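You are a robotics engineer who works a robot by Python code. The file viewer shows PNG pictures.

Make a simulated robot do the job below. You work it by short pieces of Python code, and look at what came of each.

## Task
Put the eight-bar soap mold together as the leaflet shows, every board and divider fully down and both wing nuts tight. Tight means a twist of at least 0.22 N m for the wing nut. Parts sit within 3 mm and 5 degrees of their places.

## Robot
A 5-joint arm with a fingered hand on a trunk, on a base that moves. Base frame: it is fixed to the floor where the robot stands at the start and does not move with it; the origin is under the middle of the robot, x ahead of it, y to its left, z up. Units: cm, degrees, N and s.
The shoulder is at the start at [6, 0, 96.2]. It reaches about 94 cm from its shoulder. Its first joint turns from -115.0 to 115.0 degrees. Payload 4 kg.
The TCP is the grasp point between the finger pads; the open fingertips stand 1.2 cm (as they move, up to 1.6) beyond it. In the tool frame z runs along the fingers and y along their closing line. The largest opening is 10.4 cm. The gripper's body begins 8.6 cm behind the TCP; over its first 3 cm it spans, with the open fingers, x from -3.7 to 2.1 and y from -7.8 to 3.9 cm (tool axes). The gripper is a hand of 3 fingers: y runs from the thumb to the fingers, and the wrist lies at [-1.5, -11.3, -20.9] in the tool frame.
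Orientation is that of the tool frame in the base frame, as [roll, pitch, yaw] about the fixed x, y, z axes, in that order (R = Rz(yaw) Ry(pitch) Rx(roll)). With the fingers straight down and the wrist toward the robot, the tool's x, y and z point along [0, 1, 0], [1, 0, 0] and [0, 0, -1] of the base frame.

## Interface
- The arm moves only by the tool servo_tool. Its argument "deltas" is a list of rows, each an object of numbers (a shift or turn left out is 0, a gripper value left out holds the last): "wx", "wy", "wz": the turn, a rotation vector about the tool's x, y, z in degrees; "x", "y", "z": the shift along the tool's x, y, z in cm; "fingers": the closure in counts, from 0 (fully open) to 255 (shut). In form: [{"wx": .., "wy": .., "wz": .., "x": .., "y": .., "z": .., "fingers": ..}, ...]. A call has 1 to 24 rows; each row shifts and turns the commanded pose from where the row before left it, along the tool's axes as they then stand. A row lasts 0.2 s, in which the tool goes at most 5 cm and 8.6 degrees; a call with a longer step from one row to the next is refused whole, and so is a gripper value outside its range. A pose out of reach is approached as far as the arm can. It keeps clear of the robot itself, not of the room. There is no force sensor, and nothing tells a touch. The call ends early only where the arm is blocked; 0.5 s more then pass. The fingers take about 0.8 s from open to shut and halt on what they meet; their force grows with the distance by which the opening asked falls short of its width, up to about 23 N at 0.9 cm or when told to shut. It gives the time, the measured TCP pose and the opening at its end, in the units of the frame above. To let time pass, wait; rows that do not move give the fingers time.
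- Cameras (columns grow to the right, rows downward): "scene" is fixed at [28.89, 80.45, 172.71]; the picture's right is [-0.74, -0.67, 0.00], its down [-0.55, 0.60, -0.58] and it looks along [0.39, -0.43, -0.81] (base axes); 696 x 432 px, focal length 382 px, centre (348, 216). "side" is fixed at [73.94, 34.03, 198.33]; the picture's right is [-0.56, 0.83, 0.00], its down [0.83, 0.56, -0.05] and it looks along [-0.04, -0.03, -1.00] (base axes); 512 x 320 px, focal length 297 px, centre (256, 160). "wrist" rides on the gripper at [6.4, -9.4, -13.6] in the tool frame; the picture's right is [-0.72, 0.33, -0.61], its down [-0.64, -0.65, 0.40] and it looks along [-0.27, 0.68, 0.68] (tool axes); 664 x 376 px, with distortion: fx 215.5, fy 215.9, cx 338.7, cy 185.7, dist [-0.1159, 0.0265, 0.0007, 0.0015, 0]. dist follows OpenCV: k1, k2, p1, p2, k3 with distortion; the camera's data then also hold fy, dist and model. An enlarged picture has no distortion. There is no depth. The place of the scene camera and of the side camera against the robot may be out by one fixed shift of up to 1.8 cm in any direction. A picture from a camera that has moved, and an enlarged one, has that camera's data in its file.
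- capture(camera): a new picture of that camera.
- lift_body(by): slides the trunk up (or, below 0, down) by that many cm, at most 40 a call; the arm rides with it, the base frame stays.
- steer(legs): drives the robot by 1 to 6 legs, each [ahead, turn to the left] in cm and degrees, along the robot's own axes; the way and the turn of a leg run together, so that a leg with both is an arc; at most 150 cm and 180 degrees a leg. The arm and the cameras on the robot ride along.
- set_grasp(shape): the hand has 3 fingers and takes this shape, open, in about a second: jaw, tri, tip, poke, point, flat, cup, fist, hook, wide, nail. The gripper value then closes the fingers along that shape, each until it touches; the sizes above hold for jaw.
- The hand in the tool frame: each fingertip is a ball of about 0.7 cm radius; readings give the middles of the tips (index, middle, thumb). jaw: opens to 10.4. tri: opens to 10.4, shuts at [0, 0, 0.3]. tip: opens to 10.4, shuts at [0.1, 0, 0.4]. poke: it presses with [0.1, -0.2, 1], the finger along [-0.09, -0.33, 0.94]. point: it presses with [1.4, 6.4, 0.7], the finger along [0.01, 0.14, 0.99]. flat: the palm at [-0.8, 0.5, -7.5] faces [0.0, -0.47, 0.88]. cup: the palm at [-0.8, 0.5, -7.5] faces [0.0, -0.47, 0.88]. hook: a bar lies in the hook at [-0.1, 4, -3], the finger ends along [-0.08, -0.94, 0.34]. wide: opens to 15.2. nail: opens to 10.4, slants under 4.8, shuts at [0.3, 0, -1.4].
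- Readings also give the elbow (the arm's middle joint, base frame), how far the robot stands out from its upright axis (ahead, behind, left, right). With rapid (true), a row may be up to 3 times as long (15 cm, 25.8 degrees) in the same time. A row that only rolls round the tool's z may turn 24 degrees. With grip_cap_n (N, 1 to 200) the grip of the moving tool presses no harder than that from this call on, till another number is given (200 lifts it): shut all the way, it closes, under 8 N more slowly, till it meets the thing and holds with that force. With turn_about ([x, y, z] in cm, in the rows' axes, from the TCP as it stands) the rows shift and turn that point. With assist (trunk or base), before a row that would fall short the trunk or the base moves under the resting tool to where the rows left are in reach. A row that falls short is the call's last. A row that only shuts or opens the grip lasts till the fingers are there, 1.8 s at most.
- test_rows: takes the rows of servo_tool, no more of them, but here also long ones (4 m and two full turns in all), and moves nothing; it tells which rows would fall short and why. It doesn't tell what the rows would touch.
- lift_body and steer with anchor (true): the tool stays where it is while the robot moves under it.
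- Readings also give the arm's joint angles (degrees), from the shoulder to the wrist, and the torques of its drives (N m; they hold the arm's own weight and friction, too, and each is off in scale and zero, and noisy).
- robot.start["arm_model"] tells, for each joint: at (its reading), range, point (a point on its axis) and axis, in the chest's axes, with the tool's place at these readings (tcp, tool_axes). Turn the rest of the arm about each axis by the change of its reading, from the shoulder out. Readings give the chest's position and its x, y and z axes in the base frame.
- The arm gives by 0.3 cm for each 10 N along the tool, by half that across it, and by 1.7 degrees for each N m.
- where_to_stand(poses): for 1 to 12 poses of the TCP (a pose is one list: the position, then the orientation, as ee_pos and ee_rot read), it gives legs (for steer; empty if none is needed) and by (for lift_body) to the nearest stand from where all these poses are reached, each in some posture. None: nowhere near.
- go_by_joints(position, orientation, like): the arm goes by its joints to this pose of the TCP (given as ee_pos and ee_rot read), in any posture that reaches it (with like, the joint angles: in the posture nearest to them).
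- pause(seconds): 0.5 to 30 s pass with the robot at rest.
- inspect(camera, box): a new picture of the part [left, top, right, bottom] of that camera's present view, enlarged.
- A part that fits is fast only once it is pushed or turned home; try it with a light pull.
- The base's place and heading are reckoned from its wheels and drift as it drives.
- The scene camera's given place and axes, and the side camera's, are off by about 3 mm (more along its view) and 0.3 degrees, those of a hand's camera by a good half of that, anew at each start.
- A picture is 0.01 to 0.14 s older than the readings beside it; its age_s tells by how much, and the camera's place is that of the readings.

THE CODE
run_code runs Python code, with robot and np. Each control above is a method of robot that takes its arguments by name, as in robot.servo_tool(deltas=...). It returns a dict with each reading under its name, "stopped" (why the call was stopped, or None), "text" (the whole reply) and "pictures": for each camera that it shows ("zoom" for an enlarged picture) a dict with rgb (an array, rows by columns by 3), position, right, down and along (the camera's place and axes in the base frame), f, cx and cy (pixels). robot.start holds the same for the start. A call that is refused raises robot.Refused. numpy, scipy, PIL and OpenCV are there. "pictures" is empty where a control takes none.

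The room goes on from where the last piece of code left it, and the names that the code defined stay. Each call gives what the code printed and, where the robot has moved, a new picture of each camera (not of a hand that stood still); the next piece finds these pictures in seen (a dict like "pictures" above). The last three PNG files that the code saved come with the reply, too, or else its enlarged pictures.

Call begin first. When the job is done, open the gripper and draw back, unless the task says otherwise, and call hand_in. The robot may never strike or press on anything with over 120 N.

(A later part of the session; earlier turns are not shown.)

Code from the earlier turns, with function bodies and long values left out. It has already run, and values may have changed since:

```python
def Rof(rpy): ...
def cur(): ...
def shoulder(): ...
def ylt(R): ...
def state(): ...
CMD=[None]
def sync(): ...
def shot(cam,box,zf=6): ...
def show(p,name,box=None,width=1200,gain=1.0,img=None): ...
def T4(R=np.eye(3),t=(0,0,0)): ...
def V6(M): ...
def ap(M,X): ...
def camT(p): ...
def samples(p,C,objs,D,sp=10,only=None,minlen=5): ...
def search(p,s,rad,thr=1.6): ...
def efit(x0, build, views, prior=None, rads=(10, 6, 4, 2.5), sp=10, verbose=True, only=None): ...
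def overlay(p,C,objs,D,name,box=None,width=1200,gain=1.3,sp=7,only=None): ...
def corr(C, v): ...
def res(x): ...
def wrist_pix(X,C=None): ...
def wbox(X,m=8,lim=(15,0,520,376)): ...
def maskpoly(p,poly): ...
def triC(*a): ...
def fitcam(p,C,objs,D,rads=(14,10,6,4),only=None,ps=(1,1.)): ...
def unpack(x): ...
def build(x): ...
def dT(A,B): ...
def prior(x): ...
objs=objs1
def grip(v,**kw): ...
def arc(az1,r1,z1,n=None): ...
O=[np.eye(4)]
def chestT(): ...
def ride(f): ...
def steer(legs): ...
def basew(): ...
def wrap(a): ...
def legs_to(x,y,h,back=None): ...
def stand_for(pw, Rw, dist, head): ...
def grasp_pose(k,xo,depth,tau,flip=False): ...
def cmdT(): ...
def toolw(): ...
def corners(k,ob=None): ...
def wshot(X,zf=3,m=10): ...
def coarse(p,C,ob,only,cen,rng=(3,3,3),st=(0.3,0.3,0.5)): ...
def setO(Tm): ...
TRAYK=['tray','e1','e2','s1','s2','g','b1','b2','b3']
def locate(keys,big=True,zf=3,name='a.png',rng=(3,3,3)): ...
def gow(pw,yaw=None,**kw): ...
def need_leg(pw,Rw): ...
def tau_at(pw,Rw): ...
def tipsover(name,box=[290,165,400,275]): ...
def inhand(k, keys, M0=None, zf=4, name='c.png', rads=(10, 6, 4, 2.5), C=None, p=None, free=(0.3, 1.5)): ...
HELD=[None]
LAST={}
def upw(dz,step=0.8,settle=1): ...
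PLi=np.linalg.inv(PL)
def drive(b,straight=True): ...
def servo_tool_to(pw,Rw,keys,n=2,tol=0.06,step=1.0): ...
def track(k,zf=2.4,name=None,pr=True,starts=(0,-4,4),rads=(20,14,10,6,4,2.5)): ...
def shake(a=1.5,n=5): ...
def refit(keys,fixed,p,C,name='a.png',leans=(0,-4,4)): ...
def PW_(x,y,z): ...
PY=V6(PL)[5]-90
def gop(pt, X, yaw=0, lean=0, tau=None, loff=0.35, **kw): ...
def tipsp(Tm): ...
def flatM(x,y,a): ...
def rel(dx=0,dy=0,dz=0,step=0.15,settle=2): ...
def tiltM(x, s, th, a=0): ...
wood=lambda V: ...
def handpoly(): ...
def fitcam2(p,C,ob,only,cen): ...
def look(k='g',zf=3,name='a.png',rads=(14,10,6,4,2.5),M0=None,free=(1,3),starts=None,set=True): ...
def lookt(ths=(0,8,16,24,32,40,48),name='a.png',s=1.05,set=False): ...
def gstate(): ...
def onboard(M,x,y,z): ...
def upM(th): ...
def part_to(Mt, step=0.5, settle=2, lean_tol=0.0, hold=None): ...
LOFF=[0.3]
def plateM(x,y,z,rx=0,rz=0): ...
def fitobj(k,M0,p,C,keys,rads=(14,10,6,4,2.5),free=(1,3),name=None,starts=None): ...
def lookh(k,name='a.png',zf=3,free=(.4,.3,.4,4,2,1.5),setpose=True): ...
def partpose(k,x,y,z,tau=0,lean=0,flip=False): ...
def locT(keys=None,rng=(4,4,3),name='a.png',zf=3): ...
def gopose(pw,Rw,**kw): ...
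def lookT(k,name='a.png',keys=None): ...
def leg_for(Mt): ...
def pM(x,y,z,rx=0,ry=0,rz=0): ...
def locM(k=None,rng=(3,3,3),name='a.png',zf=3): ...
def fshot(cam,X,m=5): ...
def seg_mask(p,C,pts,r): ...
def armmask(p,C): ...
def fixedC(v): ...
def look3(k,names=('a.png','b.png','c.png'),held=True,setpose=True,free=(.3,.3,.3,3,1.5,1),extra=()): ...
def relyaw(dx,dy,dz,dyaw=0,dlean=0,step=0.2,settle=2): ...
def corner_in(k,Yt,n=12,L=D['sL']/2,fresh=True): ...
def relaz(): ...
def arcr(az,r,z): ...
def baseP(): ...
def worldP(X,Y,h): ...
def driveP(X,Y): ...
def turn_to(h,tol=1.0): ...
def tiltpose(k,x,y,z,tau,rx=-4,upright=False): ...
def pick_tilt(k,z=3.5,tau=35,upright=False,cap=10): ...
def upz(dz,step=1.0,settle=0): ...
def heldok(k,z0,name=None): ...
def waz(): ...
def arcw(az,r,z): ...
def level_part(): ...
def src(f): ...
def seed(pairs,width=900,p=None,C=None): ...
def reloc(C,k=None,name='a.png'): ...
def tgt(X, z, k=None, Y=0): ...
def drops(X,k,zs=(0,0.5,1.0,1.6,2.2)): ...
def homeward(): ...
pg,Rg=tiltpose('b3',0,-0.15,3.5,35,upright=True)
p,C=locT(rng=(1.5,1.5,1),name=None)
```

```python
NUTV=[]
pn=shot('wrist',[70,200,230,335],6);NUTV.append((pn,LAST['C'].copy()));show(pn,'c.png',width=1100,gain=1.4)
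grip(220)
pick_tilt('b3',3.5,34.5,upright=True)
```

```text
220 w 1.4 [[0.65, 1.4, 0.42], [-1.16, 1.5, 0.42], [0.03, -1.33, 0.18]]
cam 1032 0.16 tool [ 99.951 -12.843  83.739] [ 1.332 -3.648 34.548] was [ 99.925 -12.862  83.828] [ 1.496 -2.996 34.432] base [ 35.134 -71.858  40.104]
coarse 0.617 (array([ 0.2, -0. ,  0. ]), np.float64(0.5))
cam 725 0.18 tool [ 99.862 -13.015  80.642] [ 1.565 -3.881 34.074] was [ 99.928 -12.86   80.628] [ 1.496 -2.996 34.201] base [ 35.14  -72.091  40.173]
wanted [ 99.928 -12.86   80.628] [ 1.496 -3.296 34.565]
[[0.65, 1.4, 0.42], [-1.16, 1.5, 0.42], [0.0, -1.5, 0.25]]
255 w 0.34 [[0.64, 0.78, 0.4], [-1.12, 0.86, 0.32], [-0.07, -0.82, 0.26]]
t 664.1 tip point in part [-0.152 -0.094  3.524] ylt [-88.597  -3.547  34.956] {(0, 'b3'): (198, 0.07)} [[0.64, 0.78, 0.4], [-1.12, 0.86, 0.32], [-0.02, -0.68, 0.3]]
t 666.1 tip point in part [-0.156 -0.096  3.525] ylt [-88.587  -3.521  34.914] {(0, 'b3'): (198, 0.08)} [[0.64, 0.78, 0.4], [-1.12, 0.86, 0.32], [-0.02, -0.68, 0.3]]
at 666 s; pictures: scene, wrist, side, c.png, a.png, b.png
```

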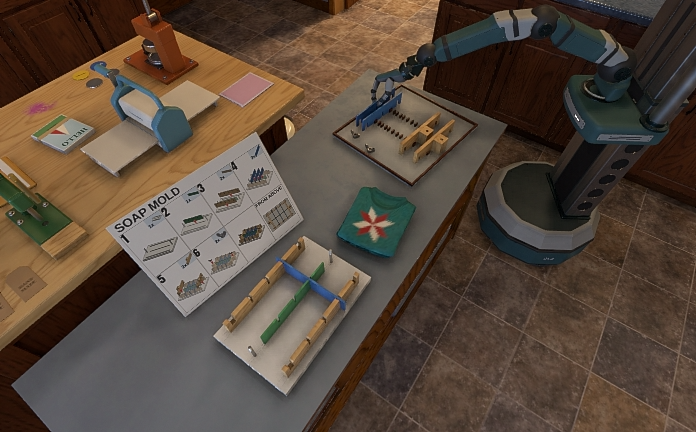

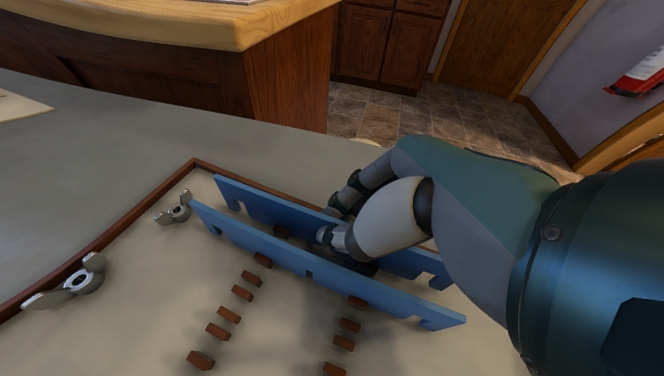

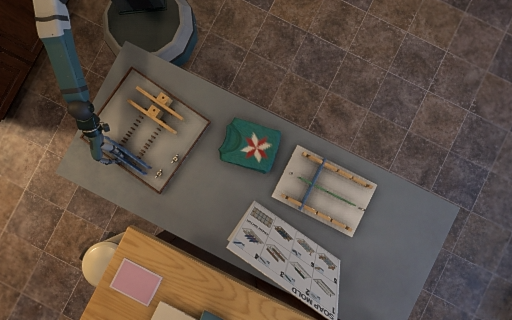

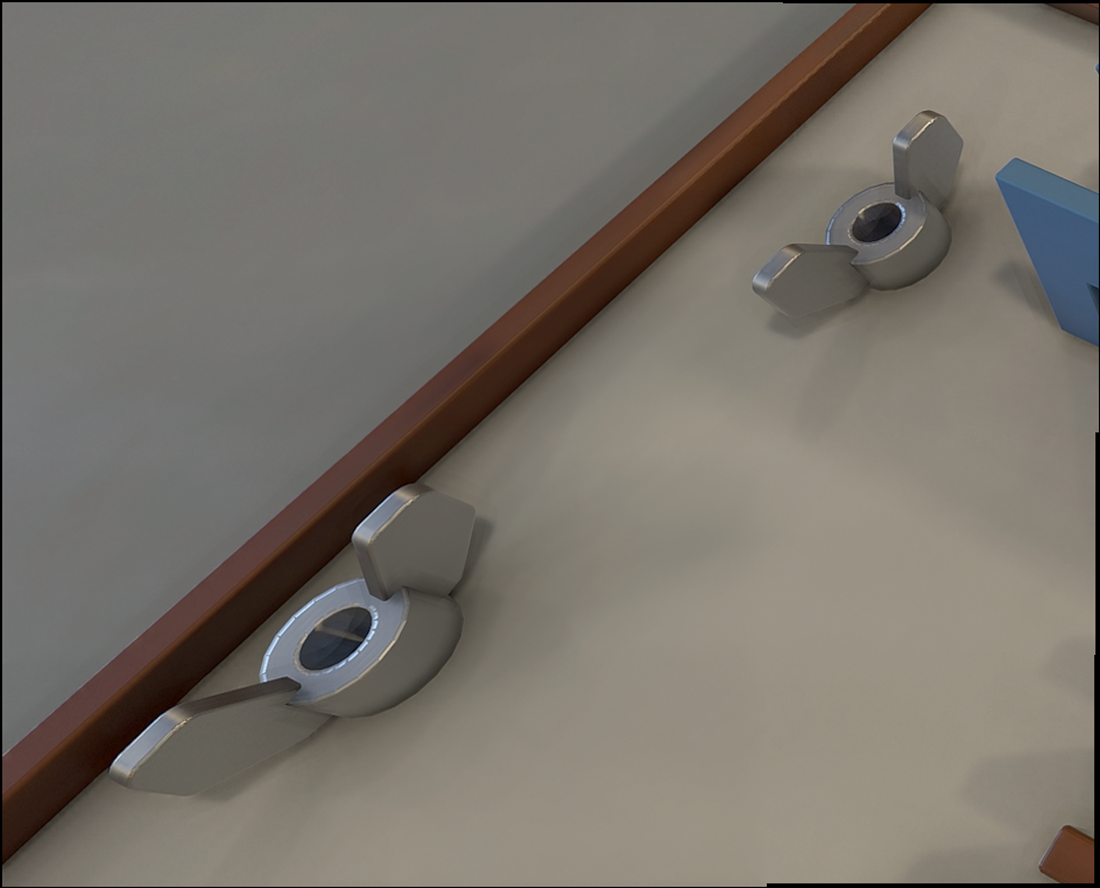

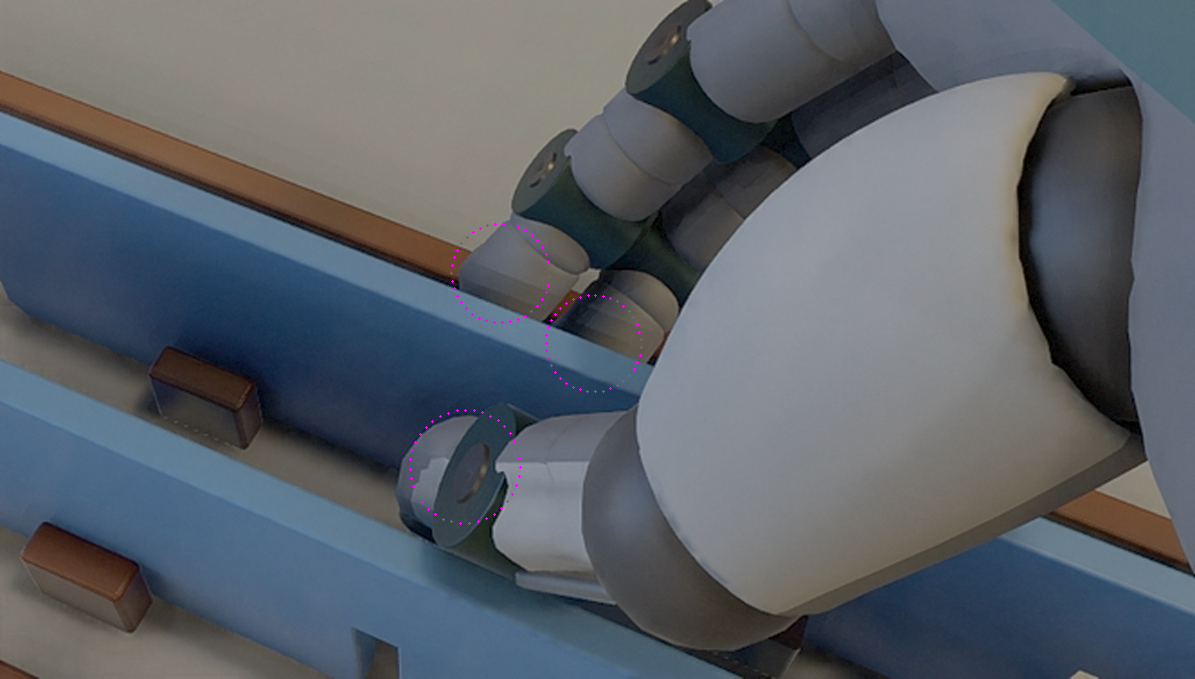

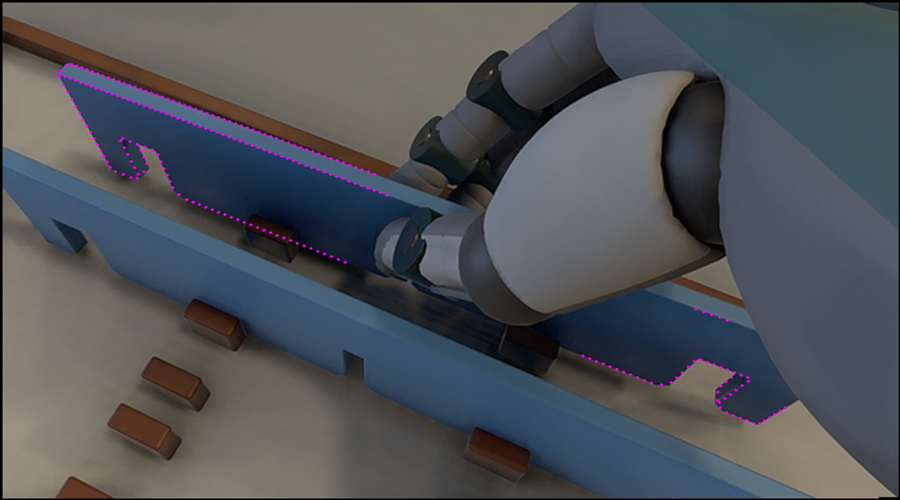

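```python
upw(2,0.5,0);upw(9.5,1.5,1);heldok('b3',3.52);level_part();TRAYK.remove('b3')
p=wshot(np.concatenate([corners(k) for k in TRAYK]));ob={k:objs[k] for k in ['tray','e1','e2']}
locT(['tray','e1','e2'],rng=None,name=None);refit(['b2'],['tray','e1','e2'],LAST['p'],LAST['C'],leans=(0,-8,-16))
print(waz(),relaz(),baseP())
```

```text
t 669.2 tip point in part [-0.152 -0.107  3.523] ylt [-91.106  -1.062  34.641] {(0, 'b3'): (200, 0.09)} [[0.64, 0.78, 0.4], [-1.12, 0.86, 0.32], [-0.02, -0.68, 0.3]]
coarse 0.798 (array([-0., -0.,  0.]), np.float64(0.0))
cam 690 0.19 tool [ 99.993 -12.86   92.551] [ 2.685 -1.629 33.763] was [ 99.862 -13.015  92.642] [ 2.702 -1.053 34.2  ] base [ 35.263 -71.907  40.155]
b2 (array([ 0.043,  0.01 , -0.001, -8.187,  0.001, -0.03 ]), 265, 0.21) [ 96.56  -12.582  76.862   0.108  -0.028  89.204]
(np.float64(42.534156138431754), np.float64(81.61992531041088)) 2.379409457382934 [-128.21    46.559   40.155]
at 670 s; pictures: scene, wrist, side, a.png
```

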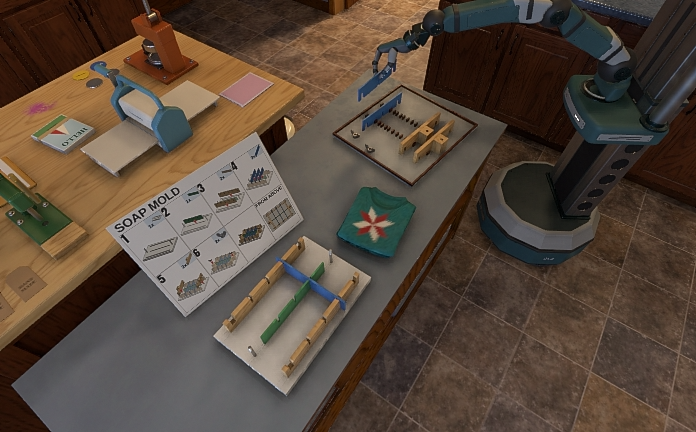

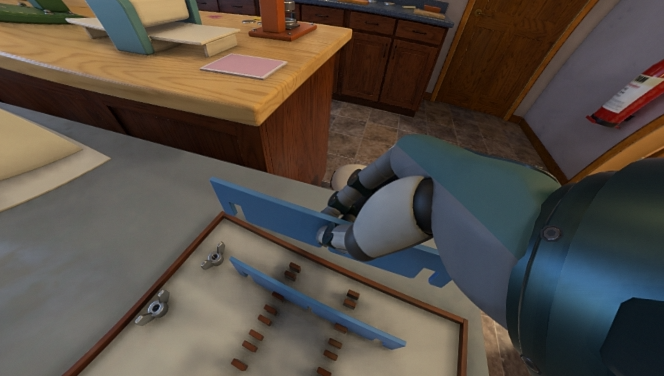

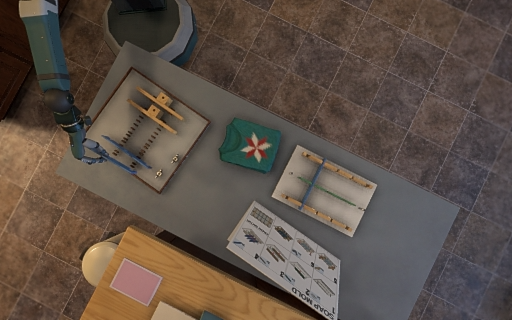

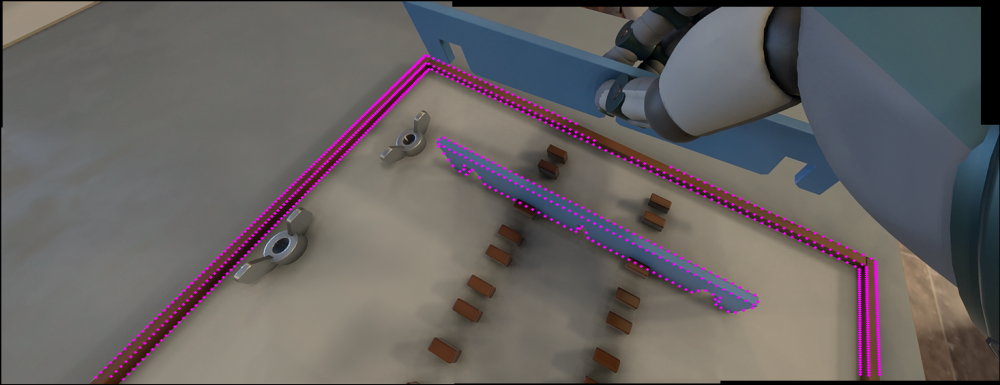

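```python
pn=shot('wrist',[120,230,240,340],6);NUTV.append((pn,LAST['C'].copy()))
def turn_keep(h,waz0,r=64,z=93,tol=2):
    # turn the base in pieces, the hand staying near one azimuth of the room
    while abs(wrap(h-basew()[2]))>tol:
        e=np.clip(wrap(h-basew()[2]),-28,28);arcw(waz0-e/2,r,z);steer([[0,e]])
def outward(k,z0,X0,dist=62):
    arcw(42,66,93.5)
    b=baseP();a=PY+90+np.degrees(np.arctan2(55-b[1],-108-b[0]))
    turn_keep(a,42,66,93.5);driveP(-108,55);heldok(k,z0);arcr(-60,62,93.5)
    driveP(-42,55);heldok(k,z0);arcr(-108,58,93.5)
    driveP(18,55);heldok(k,z0);locM(k,rng=(5,5,4));print(baseP())
print(PY)
outward('b3',3.52,0)
```

```text
7.269752171891071
base [ 24.094 -52.737 120.499] wanted [ 24.333 -52.927   0.   ]
plate frame [-107.781   55.213  120.499]
t 684.7 tip point in part [-0.158 -0.085  3.522] ylt [-91.695  -0.501  33.967] {(0, 'b3'): (198, 0.08)} [[0.6, 0.69, 0.41], [-1.13, 0.84, 0.31], [-0.02, -0.68, 0.3]]
base [16.113 13.315 97.985] wanted [15.981 12.543  0.   ]
plate frame [-41.25   54.772  97.985]
t 692.1 tip point in part [-0.158 -0.092  3.527] ylt [-92.139  -0.468  34.38 ] {(0, 'b3'): (198, 0.06)} [[0.51, 0.65, 0.45], [-1.14, 0.87, 0.27], [-0.1, -0.64, 0.28]]
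base [ 8.146 71.637 98.371] wanted [ 8.389 72.06   0.   ]
plate frame [17.611 55.294 98.371]
t 699.7 tip point in part [-0.28  -0.065  3.512] ylt [-91.398   0.758  35.698] {(0, 'b3'): (195, 0.39)} [[0.51, 0.65, 0.45], [-1.16, 0.8, 0.31], [-0.05, -0.63, 0.23]]
coarse 0.239 (array([-1.1, -2. ,  0. ]), np.float64(1.5))
coarse 0.26 (array([-0. ,  0.2,  0. ]), np.float64(0.5))
cam 171 0.89 tool [66.018 69.987 90.089] [-51.882  -1.046  32.65 ] was [64.476 67.878 90.006] [-50.513  -1.053  34.2  ] base [ 9.795 75.091 97.003]
[20.828 53.221 97.003]
at 700 s; pictures: scene, wrist, side, a.png
```

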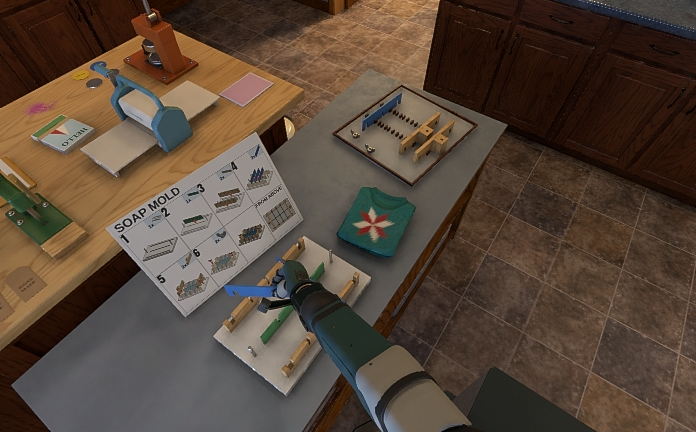

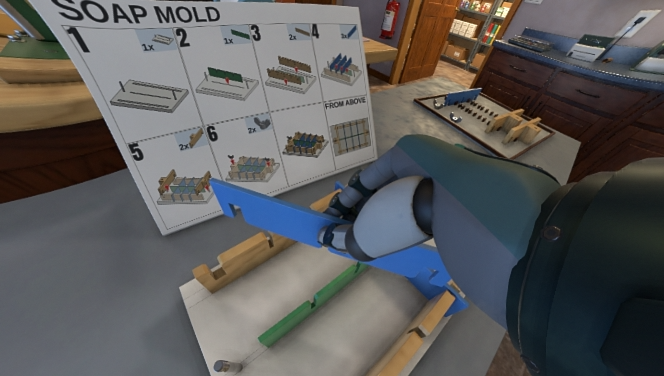

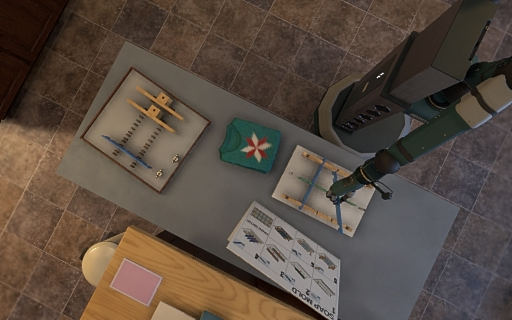

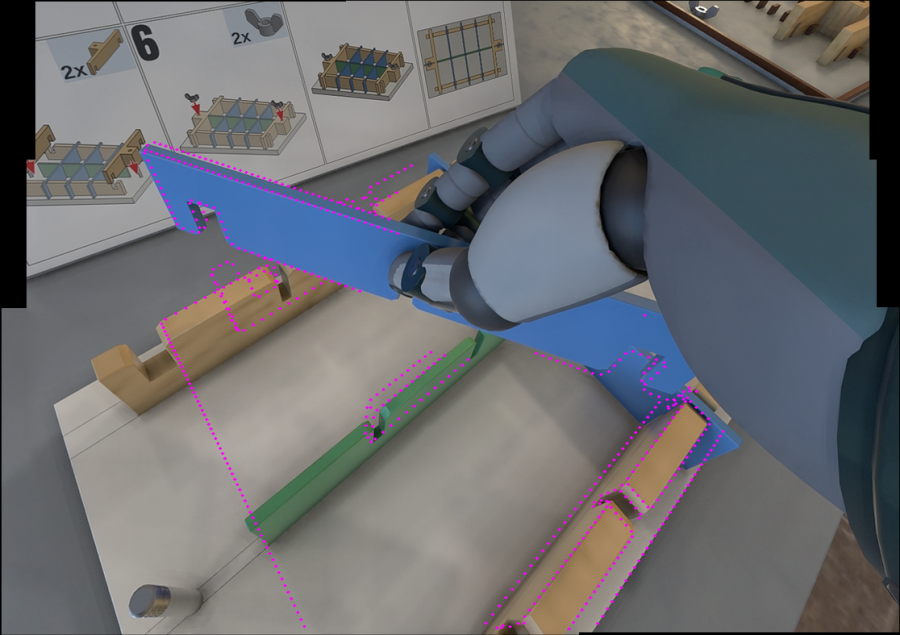

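```python
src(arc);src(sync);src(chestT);state();print(CMD[0][0],O[0][:3,3])
C=seed([((12.03,0.24,4.96),(252,531)),((12.03,-0.24,4.96),(246,520)),((17.75,-11.56,0),(54,404)),((14.68,-8.52,0),(138,413)),((-6.13,11.1,5.0),(738,444))])
reloc(C,'b3')
```

```text
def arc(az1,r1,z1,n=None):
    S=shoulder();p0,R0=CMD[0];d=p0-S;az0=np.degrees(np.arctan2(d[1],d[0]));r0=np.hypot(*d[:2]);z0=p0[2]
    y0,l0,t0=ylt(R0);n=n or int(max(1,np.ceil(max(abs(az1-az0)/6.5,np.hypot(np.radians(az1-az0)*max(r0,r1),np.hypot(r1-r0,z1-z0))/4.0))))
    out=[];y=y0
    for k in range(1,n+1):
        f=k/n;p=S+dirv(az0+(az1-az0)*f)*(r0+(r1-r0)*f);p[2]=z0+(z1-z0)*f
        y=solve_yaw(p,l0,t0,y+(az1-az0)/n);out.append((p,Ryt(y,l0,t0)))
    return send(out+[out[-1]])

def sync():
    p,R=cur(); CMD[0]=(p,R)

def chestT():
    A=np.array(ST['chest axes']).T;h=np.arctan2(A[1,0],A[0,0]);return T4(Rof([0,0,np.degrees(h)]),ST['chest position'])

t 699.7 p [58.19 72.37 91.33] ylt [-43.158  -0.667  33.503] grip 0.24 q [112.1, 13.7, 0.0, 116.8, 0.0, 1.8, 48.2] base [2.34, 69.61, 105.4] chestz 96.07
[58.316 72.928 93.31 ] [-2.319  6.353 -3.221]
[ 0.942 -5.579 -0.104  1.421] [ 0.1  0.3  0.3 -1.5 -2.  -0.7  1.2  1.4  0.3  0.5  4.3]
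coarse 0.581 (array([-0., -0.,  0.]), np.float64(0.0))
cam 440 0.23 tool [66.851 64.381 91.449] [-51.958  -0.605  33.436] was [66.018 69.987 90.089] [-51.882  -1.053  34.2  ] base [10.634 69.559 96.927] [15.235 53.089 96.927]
at 700 s; pictures: a.png
```

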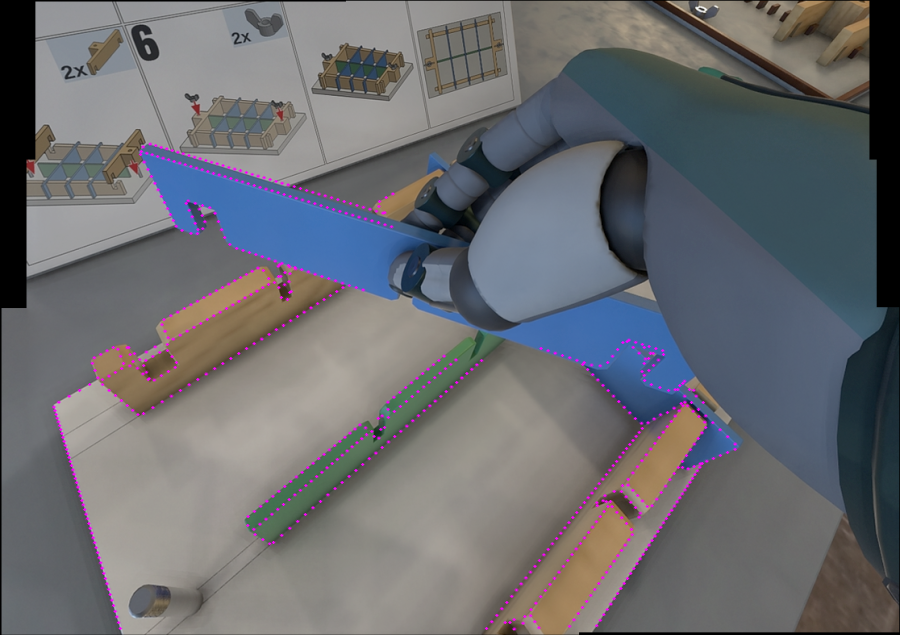

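```python
def fixz(): O[0][2,3]+=cur()[0][2]+0.12-toolw()[2,3]
def steer(legs):
    r=ride(lambda:robot.steer(legs=[[float(a),float(b)] for a,b in legs]));fixz();return r
def arcr(az,r,z):
    d=CMD[0][0]-shoulder();ok=arc(np.degrees(np.arctan2(d[1],d[0]))+az-relaz(),r,z-O[0][2,3]);fixz();return ok
def setO(Tm):
    Tc=cmdT();a,b=ylt(Tm[:3,:3]),ylt(Tc[:3,:3]);R=Rof([0,0,a[0]-b[0]]);O[0]=T4(R,Tm[:3,3]-R@Tc[:3,3]);LOFF[0]=float(np.clip(b[1]-a[1],-1.5,1.5))
def tostand(k,z0,X0,dist=62,head=50):
    Mt=tgt(X0,2.5);Td=Mt@np.linalg.inv(HELD[0]);b=stand_for(Td[:3,3],Td[:3,:3],dist,head);bp=ap(PLi,np.array([[b[0],b[1],0]]))[0][:2];print('stand',bp)
    arcr(-108,62,92.5);driveP(*bp);turn_to(70,3);arcr(-96,64,92.5);turn_to(head,1.5);heldok(k,z0)
    locM(k,rng=(4,4,3));print(baseP(),'leg',leg_for(Mt))
setO(LAST['Tm']);track('b3')
tostand('b3',3.52,0.03)
```

```text
t 699.7 tip point in part [-0.299 -0.071  3.507] ylt [-91.328   0.761  35.844] {(0, 'b3'): (196, 0.36)} [[0.51, 0.65, 0.45], [-1.16, 0.8, 0.31], [-0.05, -0.63, 0.23]]
stand [57.845 54.673]
base [  3.002 112.542  99.891] wanted [  3.671 111.627   0.   ]
plate frame [58.838 55.221 99.891]
t 709.9 tip point in part [-0.283 -0.072  3.509] ylt [-91.563   0.656  35.631] {(0, 'b3'): (198, 0.46)} [[0.51, 0.65, 0.45], [-1.16, 0.8, 0.31], [-0.05, -0.63, 0.23]]
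coarse 0.562 (array([-0.4, -0.1,  0. ]), np.float64(-0.5))
coarse 0.573 (array([-0., -0.,  0.]), np.float64(0.0))
cam 577 0.19 tool [51.876 71.238 92.256] [-86.096  -0.73   33.48 ] was [51.344 71.077 92.29 ] [-86.524  -1.053  34.2  ] base [  3.238 112.288  50.491]
[58.556 55.019 50.491] leg 0.34200291022906154
at 710 s; pictures: scene, wrist, side, a.png
```

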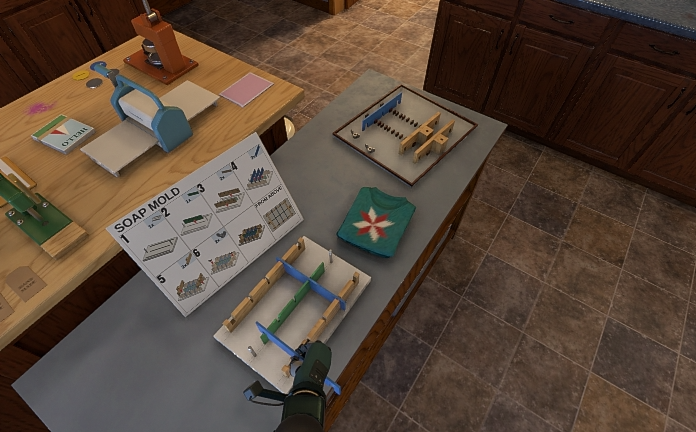

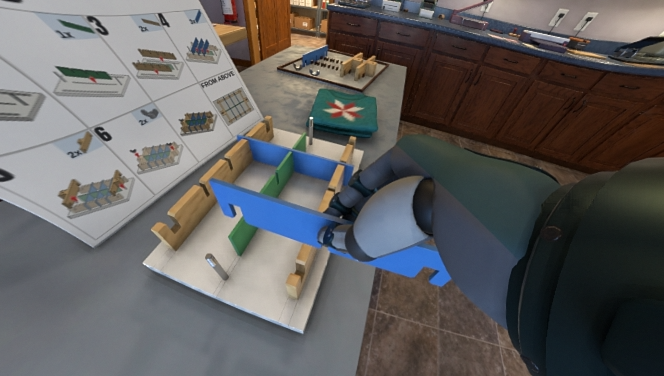

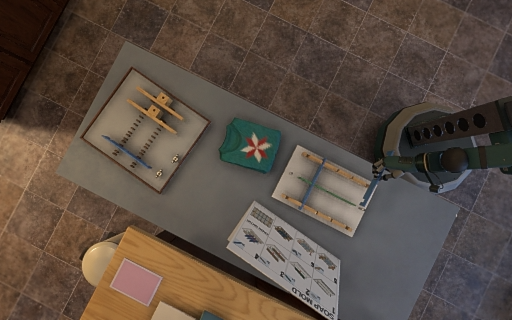

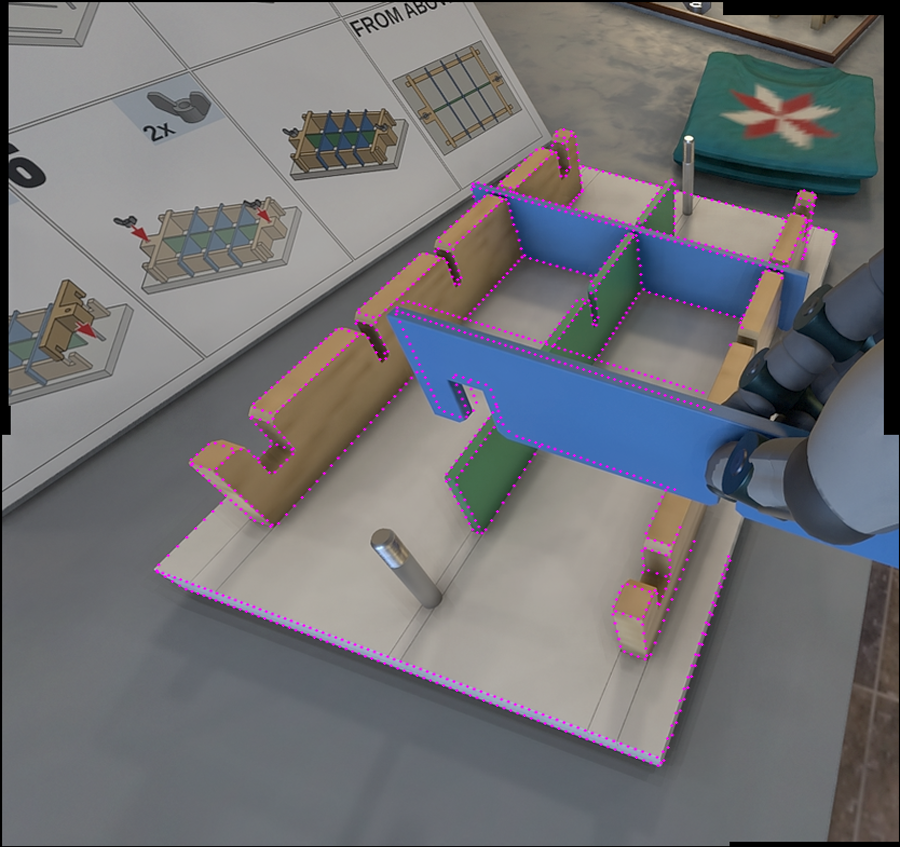

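```python
def corr_to(k,X,z,dz_step=0.2,name=None,lim=0.25,Y=0):
    v=V6(PLi@objs[k][1]);dyaw=wrap(90*np.sign(v[5])-v[5])
    relyaw(np.clip(X-v[0],-lim,lim),np.clip(Y-v[1],-lim,lim),z-v[2],dyaw=np.clip(dyaw,-1,1)*(abs(dyaw)>0.3),step=dz_step)
    return V6(PLi@lookh(k,name=name))
def over(k,X):
    lookh(k,name=None);print(part_to(tgt(X,9.0),step=2.0,settle=0));print(part_to(tgt(X,6.2),step=1.0))
    lookh(k,name=None);print(part_to(tgt(X,5.4),step=0.3));return V6(PLi@lookh(k))
v=over('b3',0.03)
```

```text
coarse 0.595 (array([ 0.2, -0. ,  0. ]), np.float64(0.0))
cam 592 0.21 fit b3 (183, 0.31, 0.97) 
   b3 [ 11.813  11.622   9.748   1.218   1.942 -91.683] ends [12.138 22.699 10.124] [11.488  0.546  9.373] 
     tool [-93.37   -0.733  33.474] held [-0.266 -0.07   3.529] [-91.662   0.428  35.452]
-0.47902805724903863
-0.4836918244459264
coarse 0.591 (array([ 0.2, -0. ,  0. ]), np.float64(0.0))
cam 551 0.26 fit b3 (173, 0.31, 0.98) 
   b3 [  0.116   0.064   6.122   0.389  -0.004 -88.98 ] ends [-0.081 11.15   6.121] [  0.314 -11.022   6.123] 
     tool [-91.716   0.362  35.04 ] held [-0.295 -0.052  3.536] [-92.736   0.75   35.055]
-2.502180076869224
coarse 0.566 (array([ 0.2, -0. ,  0. ]), np.float64(0.0))
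cam 552 0.26 fit b3 (174, 0.31, 0.99) 
   b3 [ -0.061   0.142   5.37    0.143  -1.582 -89.821] ends [-0.096 11.225  5.064] [ -0.027 -10.942   5.676] 
     tool [-92.716   0.516  36.389] held [-0.259 -0.051  3.544] [-92.88    0.739  34.817]
at 714 s; pictures: scene, wrist, side, a.png
```

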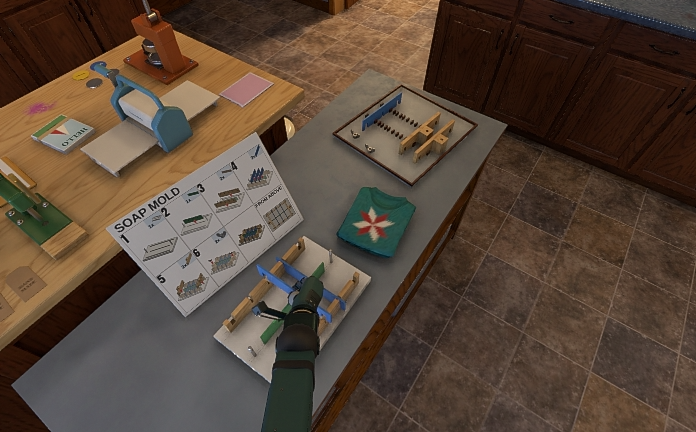

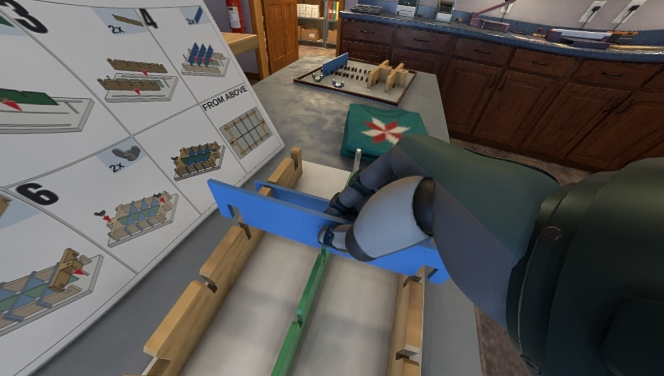

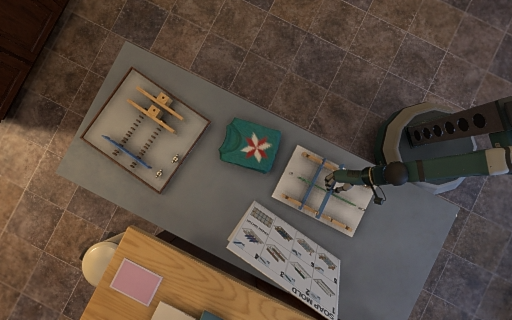

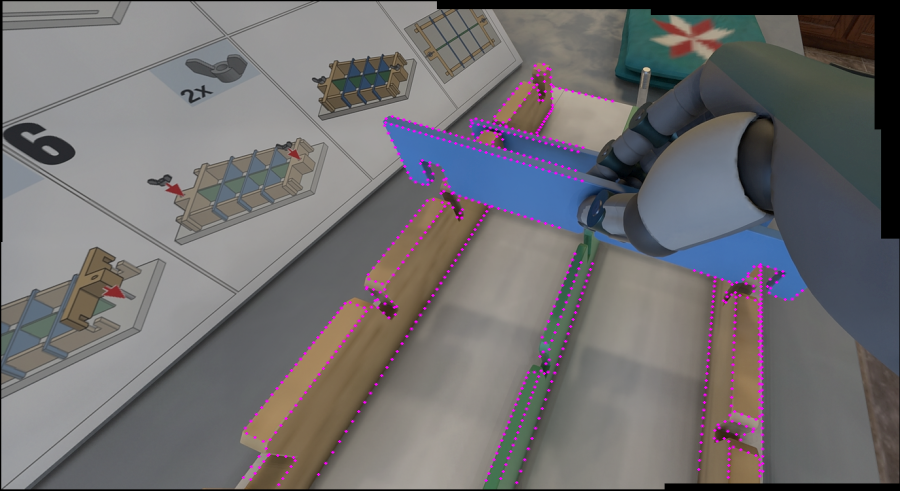

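```python
s=leg_for(tgt(0.03,3));print(s)
rel(0,0,2.5,step=0.8,settle=0);steer([[s*0.8,0]])
lookh('b3',name=None);print(part_to(tgt(0.03,6.0),step=0.6));lookh('b3',name=None)
v=corr_to('b3',0.03,5.35,name='a.png')
```

```text
3.209849686214879
coarse 0.591 (array([0.2, 0.2, 0. ]), np.float64(0.0))
cam 492 0.29 fit b3 (179, 0.37, 0.99) 
   b3 [  1.742  -1.764   7.875  -0.019  -1.701 -89.721] ends [1.688 9.319 7.546] [  1.796 -12.847   8.204] 
     tool [-92.721   0.579  36.336] held [-0.241 -0.051  3.548] [-92.981   0.649  34.636]
-0.7799760304287511
coarse 0.592 (array([ 0.2, -0. ,  0. ]), np.float64(0.0))
cam 548 0.32 fit b3 (175, 0.45, 1.0) 
   b3 [  0.039   0.196   6.007  -0.3     0.468 -90.969] ends [ 0.227 11.281  6.098] [ -0.148 -10.89    5.916] 
     tool [-92.985   0.671  34.436] held [-0.181 -0.063  3.575] [-92.022   0.354  34.894]
coarse 0.569 (array([-0., -0.,  0.]), np.float64(-0.5))
cam 528 0.3 fit b3 (175, 0.35, 1.0) 
   b3 [  0.009   0.023   5.374  -0.069   2.027 -90.031] ends [ 0.015 11.104  5.766] [  0.003 -11.058   4.981] 
     tool [-91.953   0.426  33.   ] held [-0.206 -0.067  3.573] [-91.937   0.289  35.024]
at 720 s; pictures: scene, wrist, side, a.png
```

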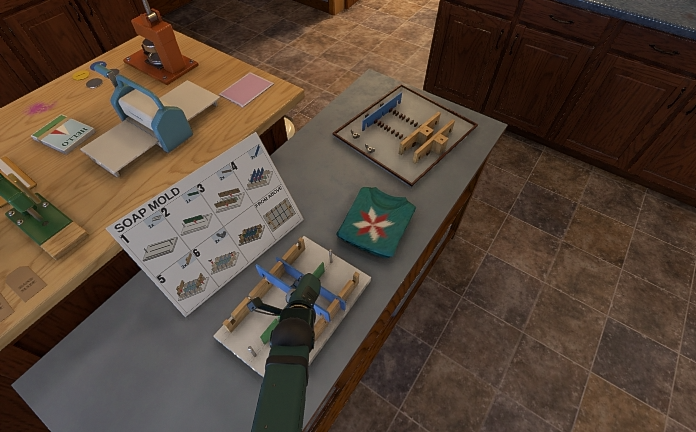

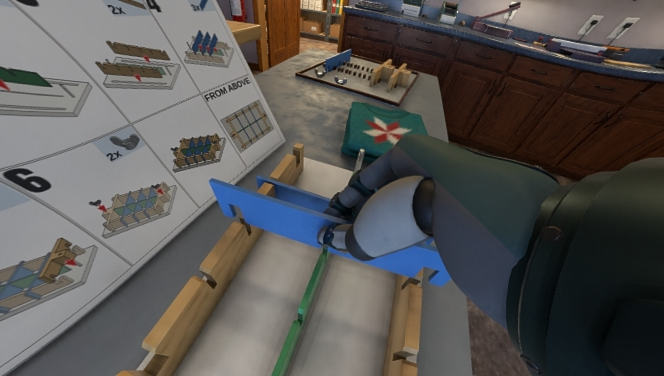

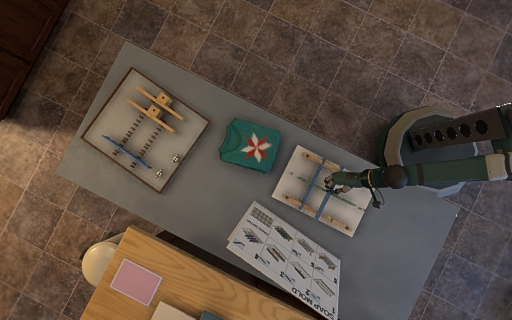

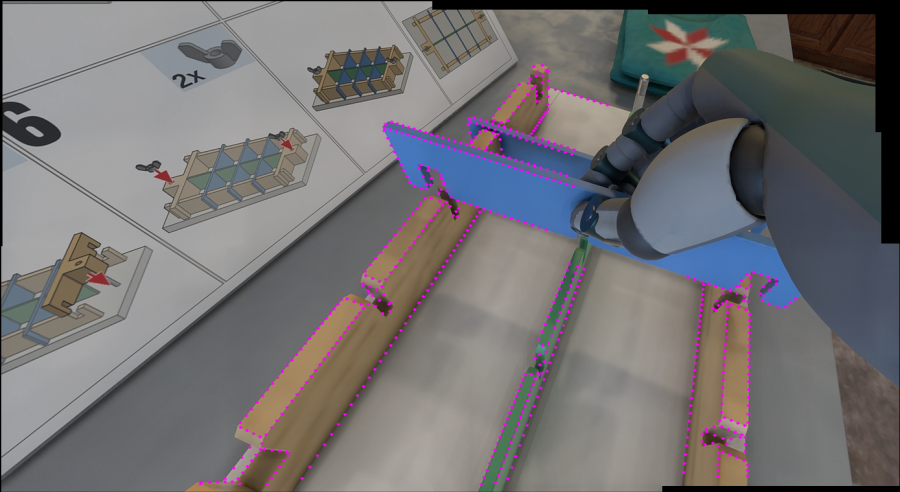

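```python
rel(0,0,1.5,step=0.6,settle=0);steer([[-1.4,0]])
lookh('b3',name=None);print(part_to(tgt(0.03,6.0),step=0.6));lookh('b3',name=None)
v=corr_to('b3',0.03,5.35,name='a.png')
```

```text
coarse 0.555 (array([-0.2, -0. ,  0. ]), np.float64(-0.5))
cam 538 0.25 fit b3 (170, 0.27, 0.9) 
   b3 [ -0.921   0.897   6.882   0.264   1.812 -89.885] ends [-0.943 11.98   7.233] [ -0.898 -10.185   6.532] 
     tool [-91.893   0.475  33.015] held [-0.18  -0.054  3.56 ] [-92.022   0.676  34.835]
-0.7806094558291163
coarse 0.538 (array([ 0.2, -0. ,  0. ]), np.float64(-0.5))
cam 563 0.31 fit b3 (174, 0.33, 0.99) 
   b3 [ -0.021   0.175   5.866  -0.185   0.707 -89.774] ends [-0.065 11.262  6.003] [  0.022 -10.911   5.729] 
     tool [-91.959   0.715  34.442] held [-0.206 -0.056  3.572] [-92.194   0.503  35.142]
coarse 0.548 (array([ 0.2, -0. ,  0. ]), np.float64(0.0))
cam 521 0.29 fit b3 (174, 0.42, 1.0) 
   b3 [ -0.022   0.033   5.439  -0.087   0.596 -89.657] ends [-0.088 11.12   5.554] [  0.045 -11.054   5.323] 
     tool [-91.927   0.669  34.431] held [-0.189 -0.053  3.576] [-92.277   0.558  35.024]
at 723 s; pictures: scene, wrist, side, a.png
```

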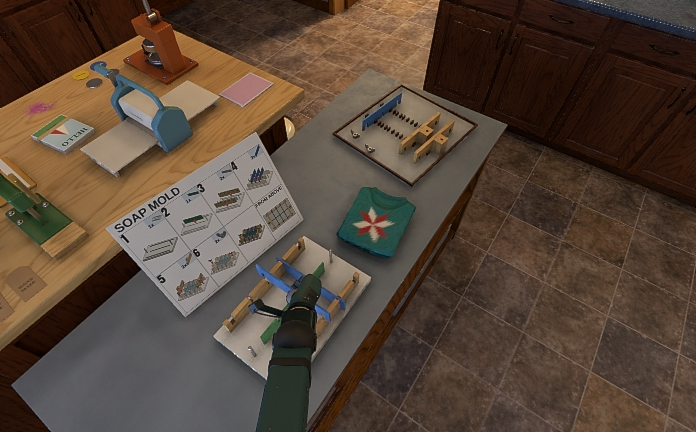

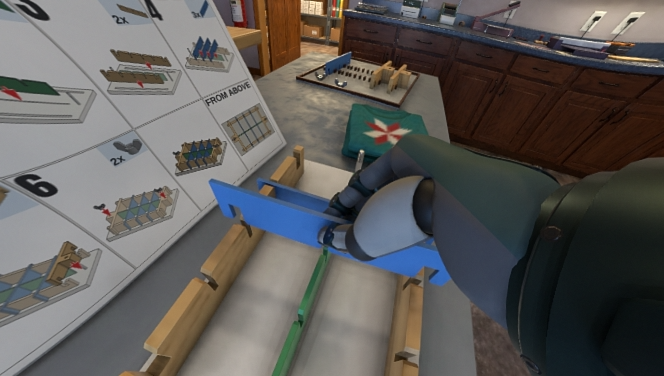

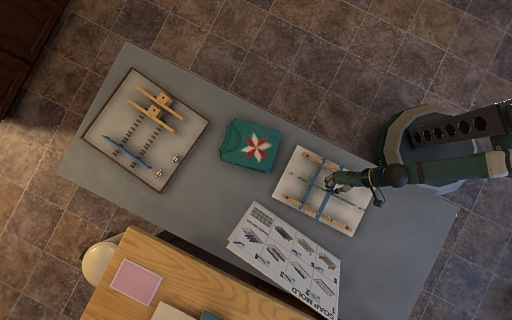

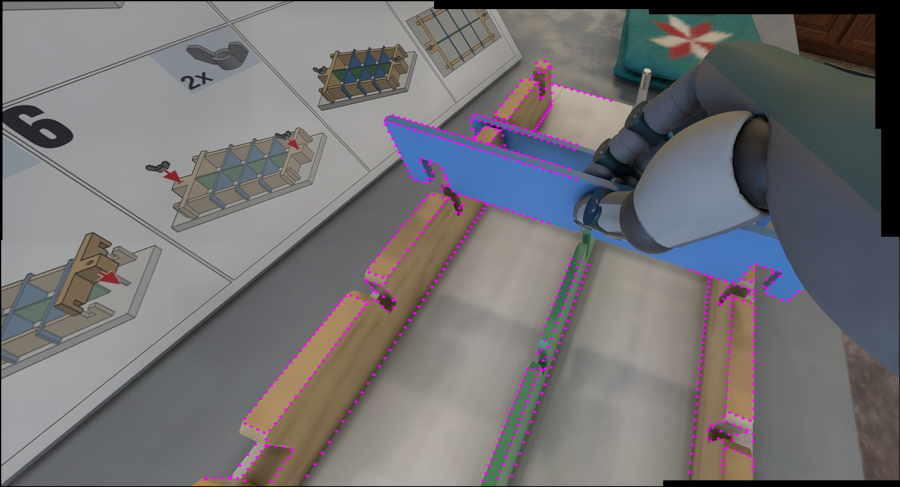

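```python
def down_to(k,X,z,name=None,step=0.2,Y=0):
    v=V6(PLi@objs[k][1]);rel(np.clip(X-v[0],-.12,.12),np.clip(Y-v[1],-.06,.06),z-v[2],step=step);return V6(PLi@lookh(k,name=name))
v=down_to('b3',0.03,4.4)
if v[2]<4.65:
    v=down_to('b3',0.03,3.0)
    if v[2]<3.25: v=down_to('b3',0.03,2.33,name='a.png',step=0.15)
print(np.round(tipsp(LAST['Tm']),2))
```

```text
coarse 0.529 (array([ 0.2, -0. ,  0. ]), np.float64(0.0))
cam 537 0.28 fit b3 (173, 0.39, 1.0) 
   b3 [  0.058  -0.03    4.439  -0.179   0.37  -89.52 ] ends [-0.035 11.057  4.511] [  0.151 -11.117   4.368] 
     tool [-91.889   0.64   34.454] held [-0.166 -0.051  3.584] [-92.373   0.445  34.816]
coarse 0.555 (array([ 0.2, -0. ,  0. ]), np.float64(-0.5))
cam 556 0.38 fit b3 (155, 0.27, 0.99) 
   b3 [ -0.015   0.124   3.038  -2.87   -0.035 -89.862] ends [-0.042 11.212  3.031] [  0.012 -10.964   3.044] 
     tool [-91.849   0.609  34.727] held [-0.12  -0.065  3.555] [-91.988  -2.259  34.593]
coarse 0.552 (array([-0., -0.,  0.]), np.float64(-0.5))
cam 581 0.56 fit b3 (140, 0.27, 1.0) 
   b3 [  0.075   0.017   2.306  -0.818  -0.673 -89.58 ] ends [-0.006 11.104  2.176] [  0.157 -11.07    2.436] 
     tool [-91.715   0.428  35.278] held [-0.142 -0.071  3.541] [-92.13   -0.365  34.576]
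[[-0.63 -0.18  6.23]
 [-0.66  1.1   5.21]
 [ 0.83  0.29  5.84]]
at 729 s; pictures: scene, wrist, side, a.png
```

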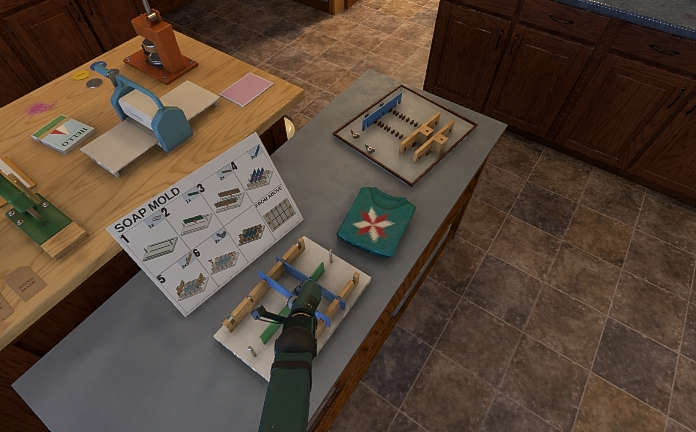

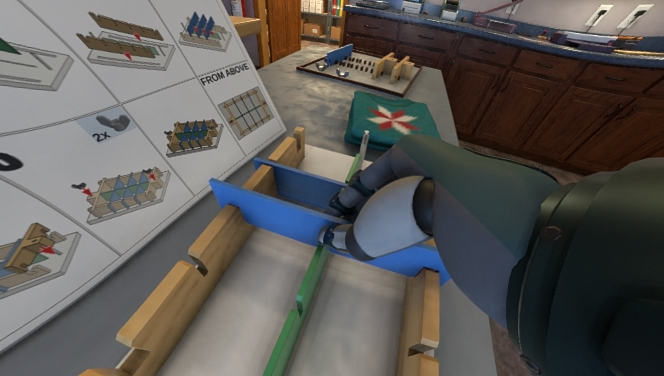

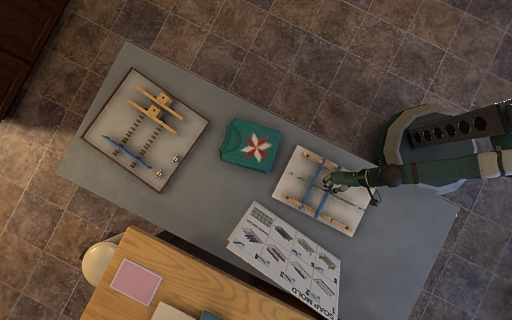

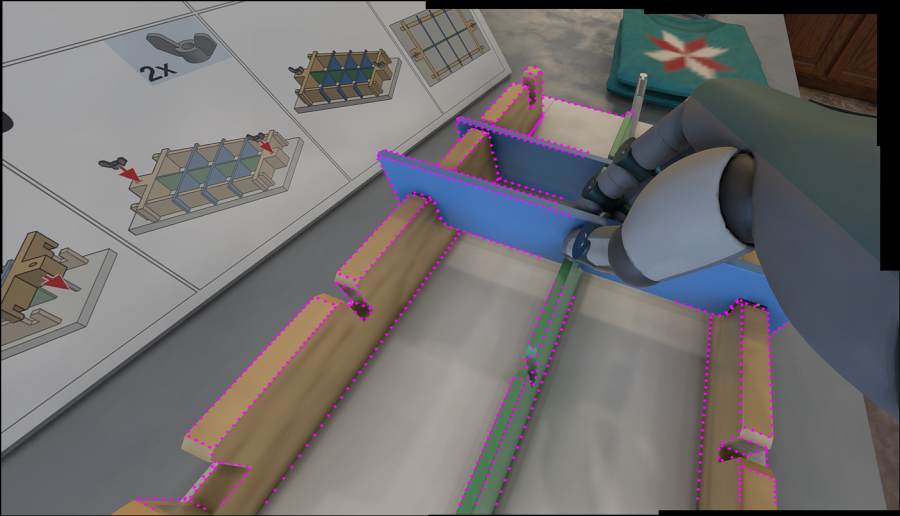

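```python
grip(218);rel(0,0.05,0.9,step=0.2)
M=look('b3',starts=drops(0.03,'b3'),free=(.4,2))
```

```text
218 w 1.72 [[0.59, 1.41, 0.46], [-1.14, 1.54, 0.28], [-0.04, -1.57, 0.31]]
coarse 0.564 (array([ 0.2, -0. ,  0. ]), np.float64(0.5))
cam 537 0.67 fit b3 (138, 0.18, 0.99) b3 [  0.066  -0.054   0.019   0.172  -0.89  -89.906] tool [-91.638   0.335  35.658] tips [[-1.47, -0.08, 7.13], [-1.42, 1.29, 6.11], [1.55, 0.38, 6.71]]
at 731 s; pictures: scene, wrist, side, a.png
```

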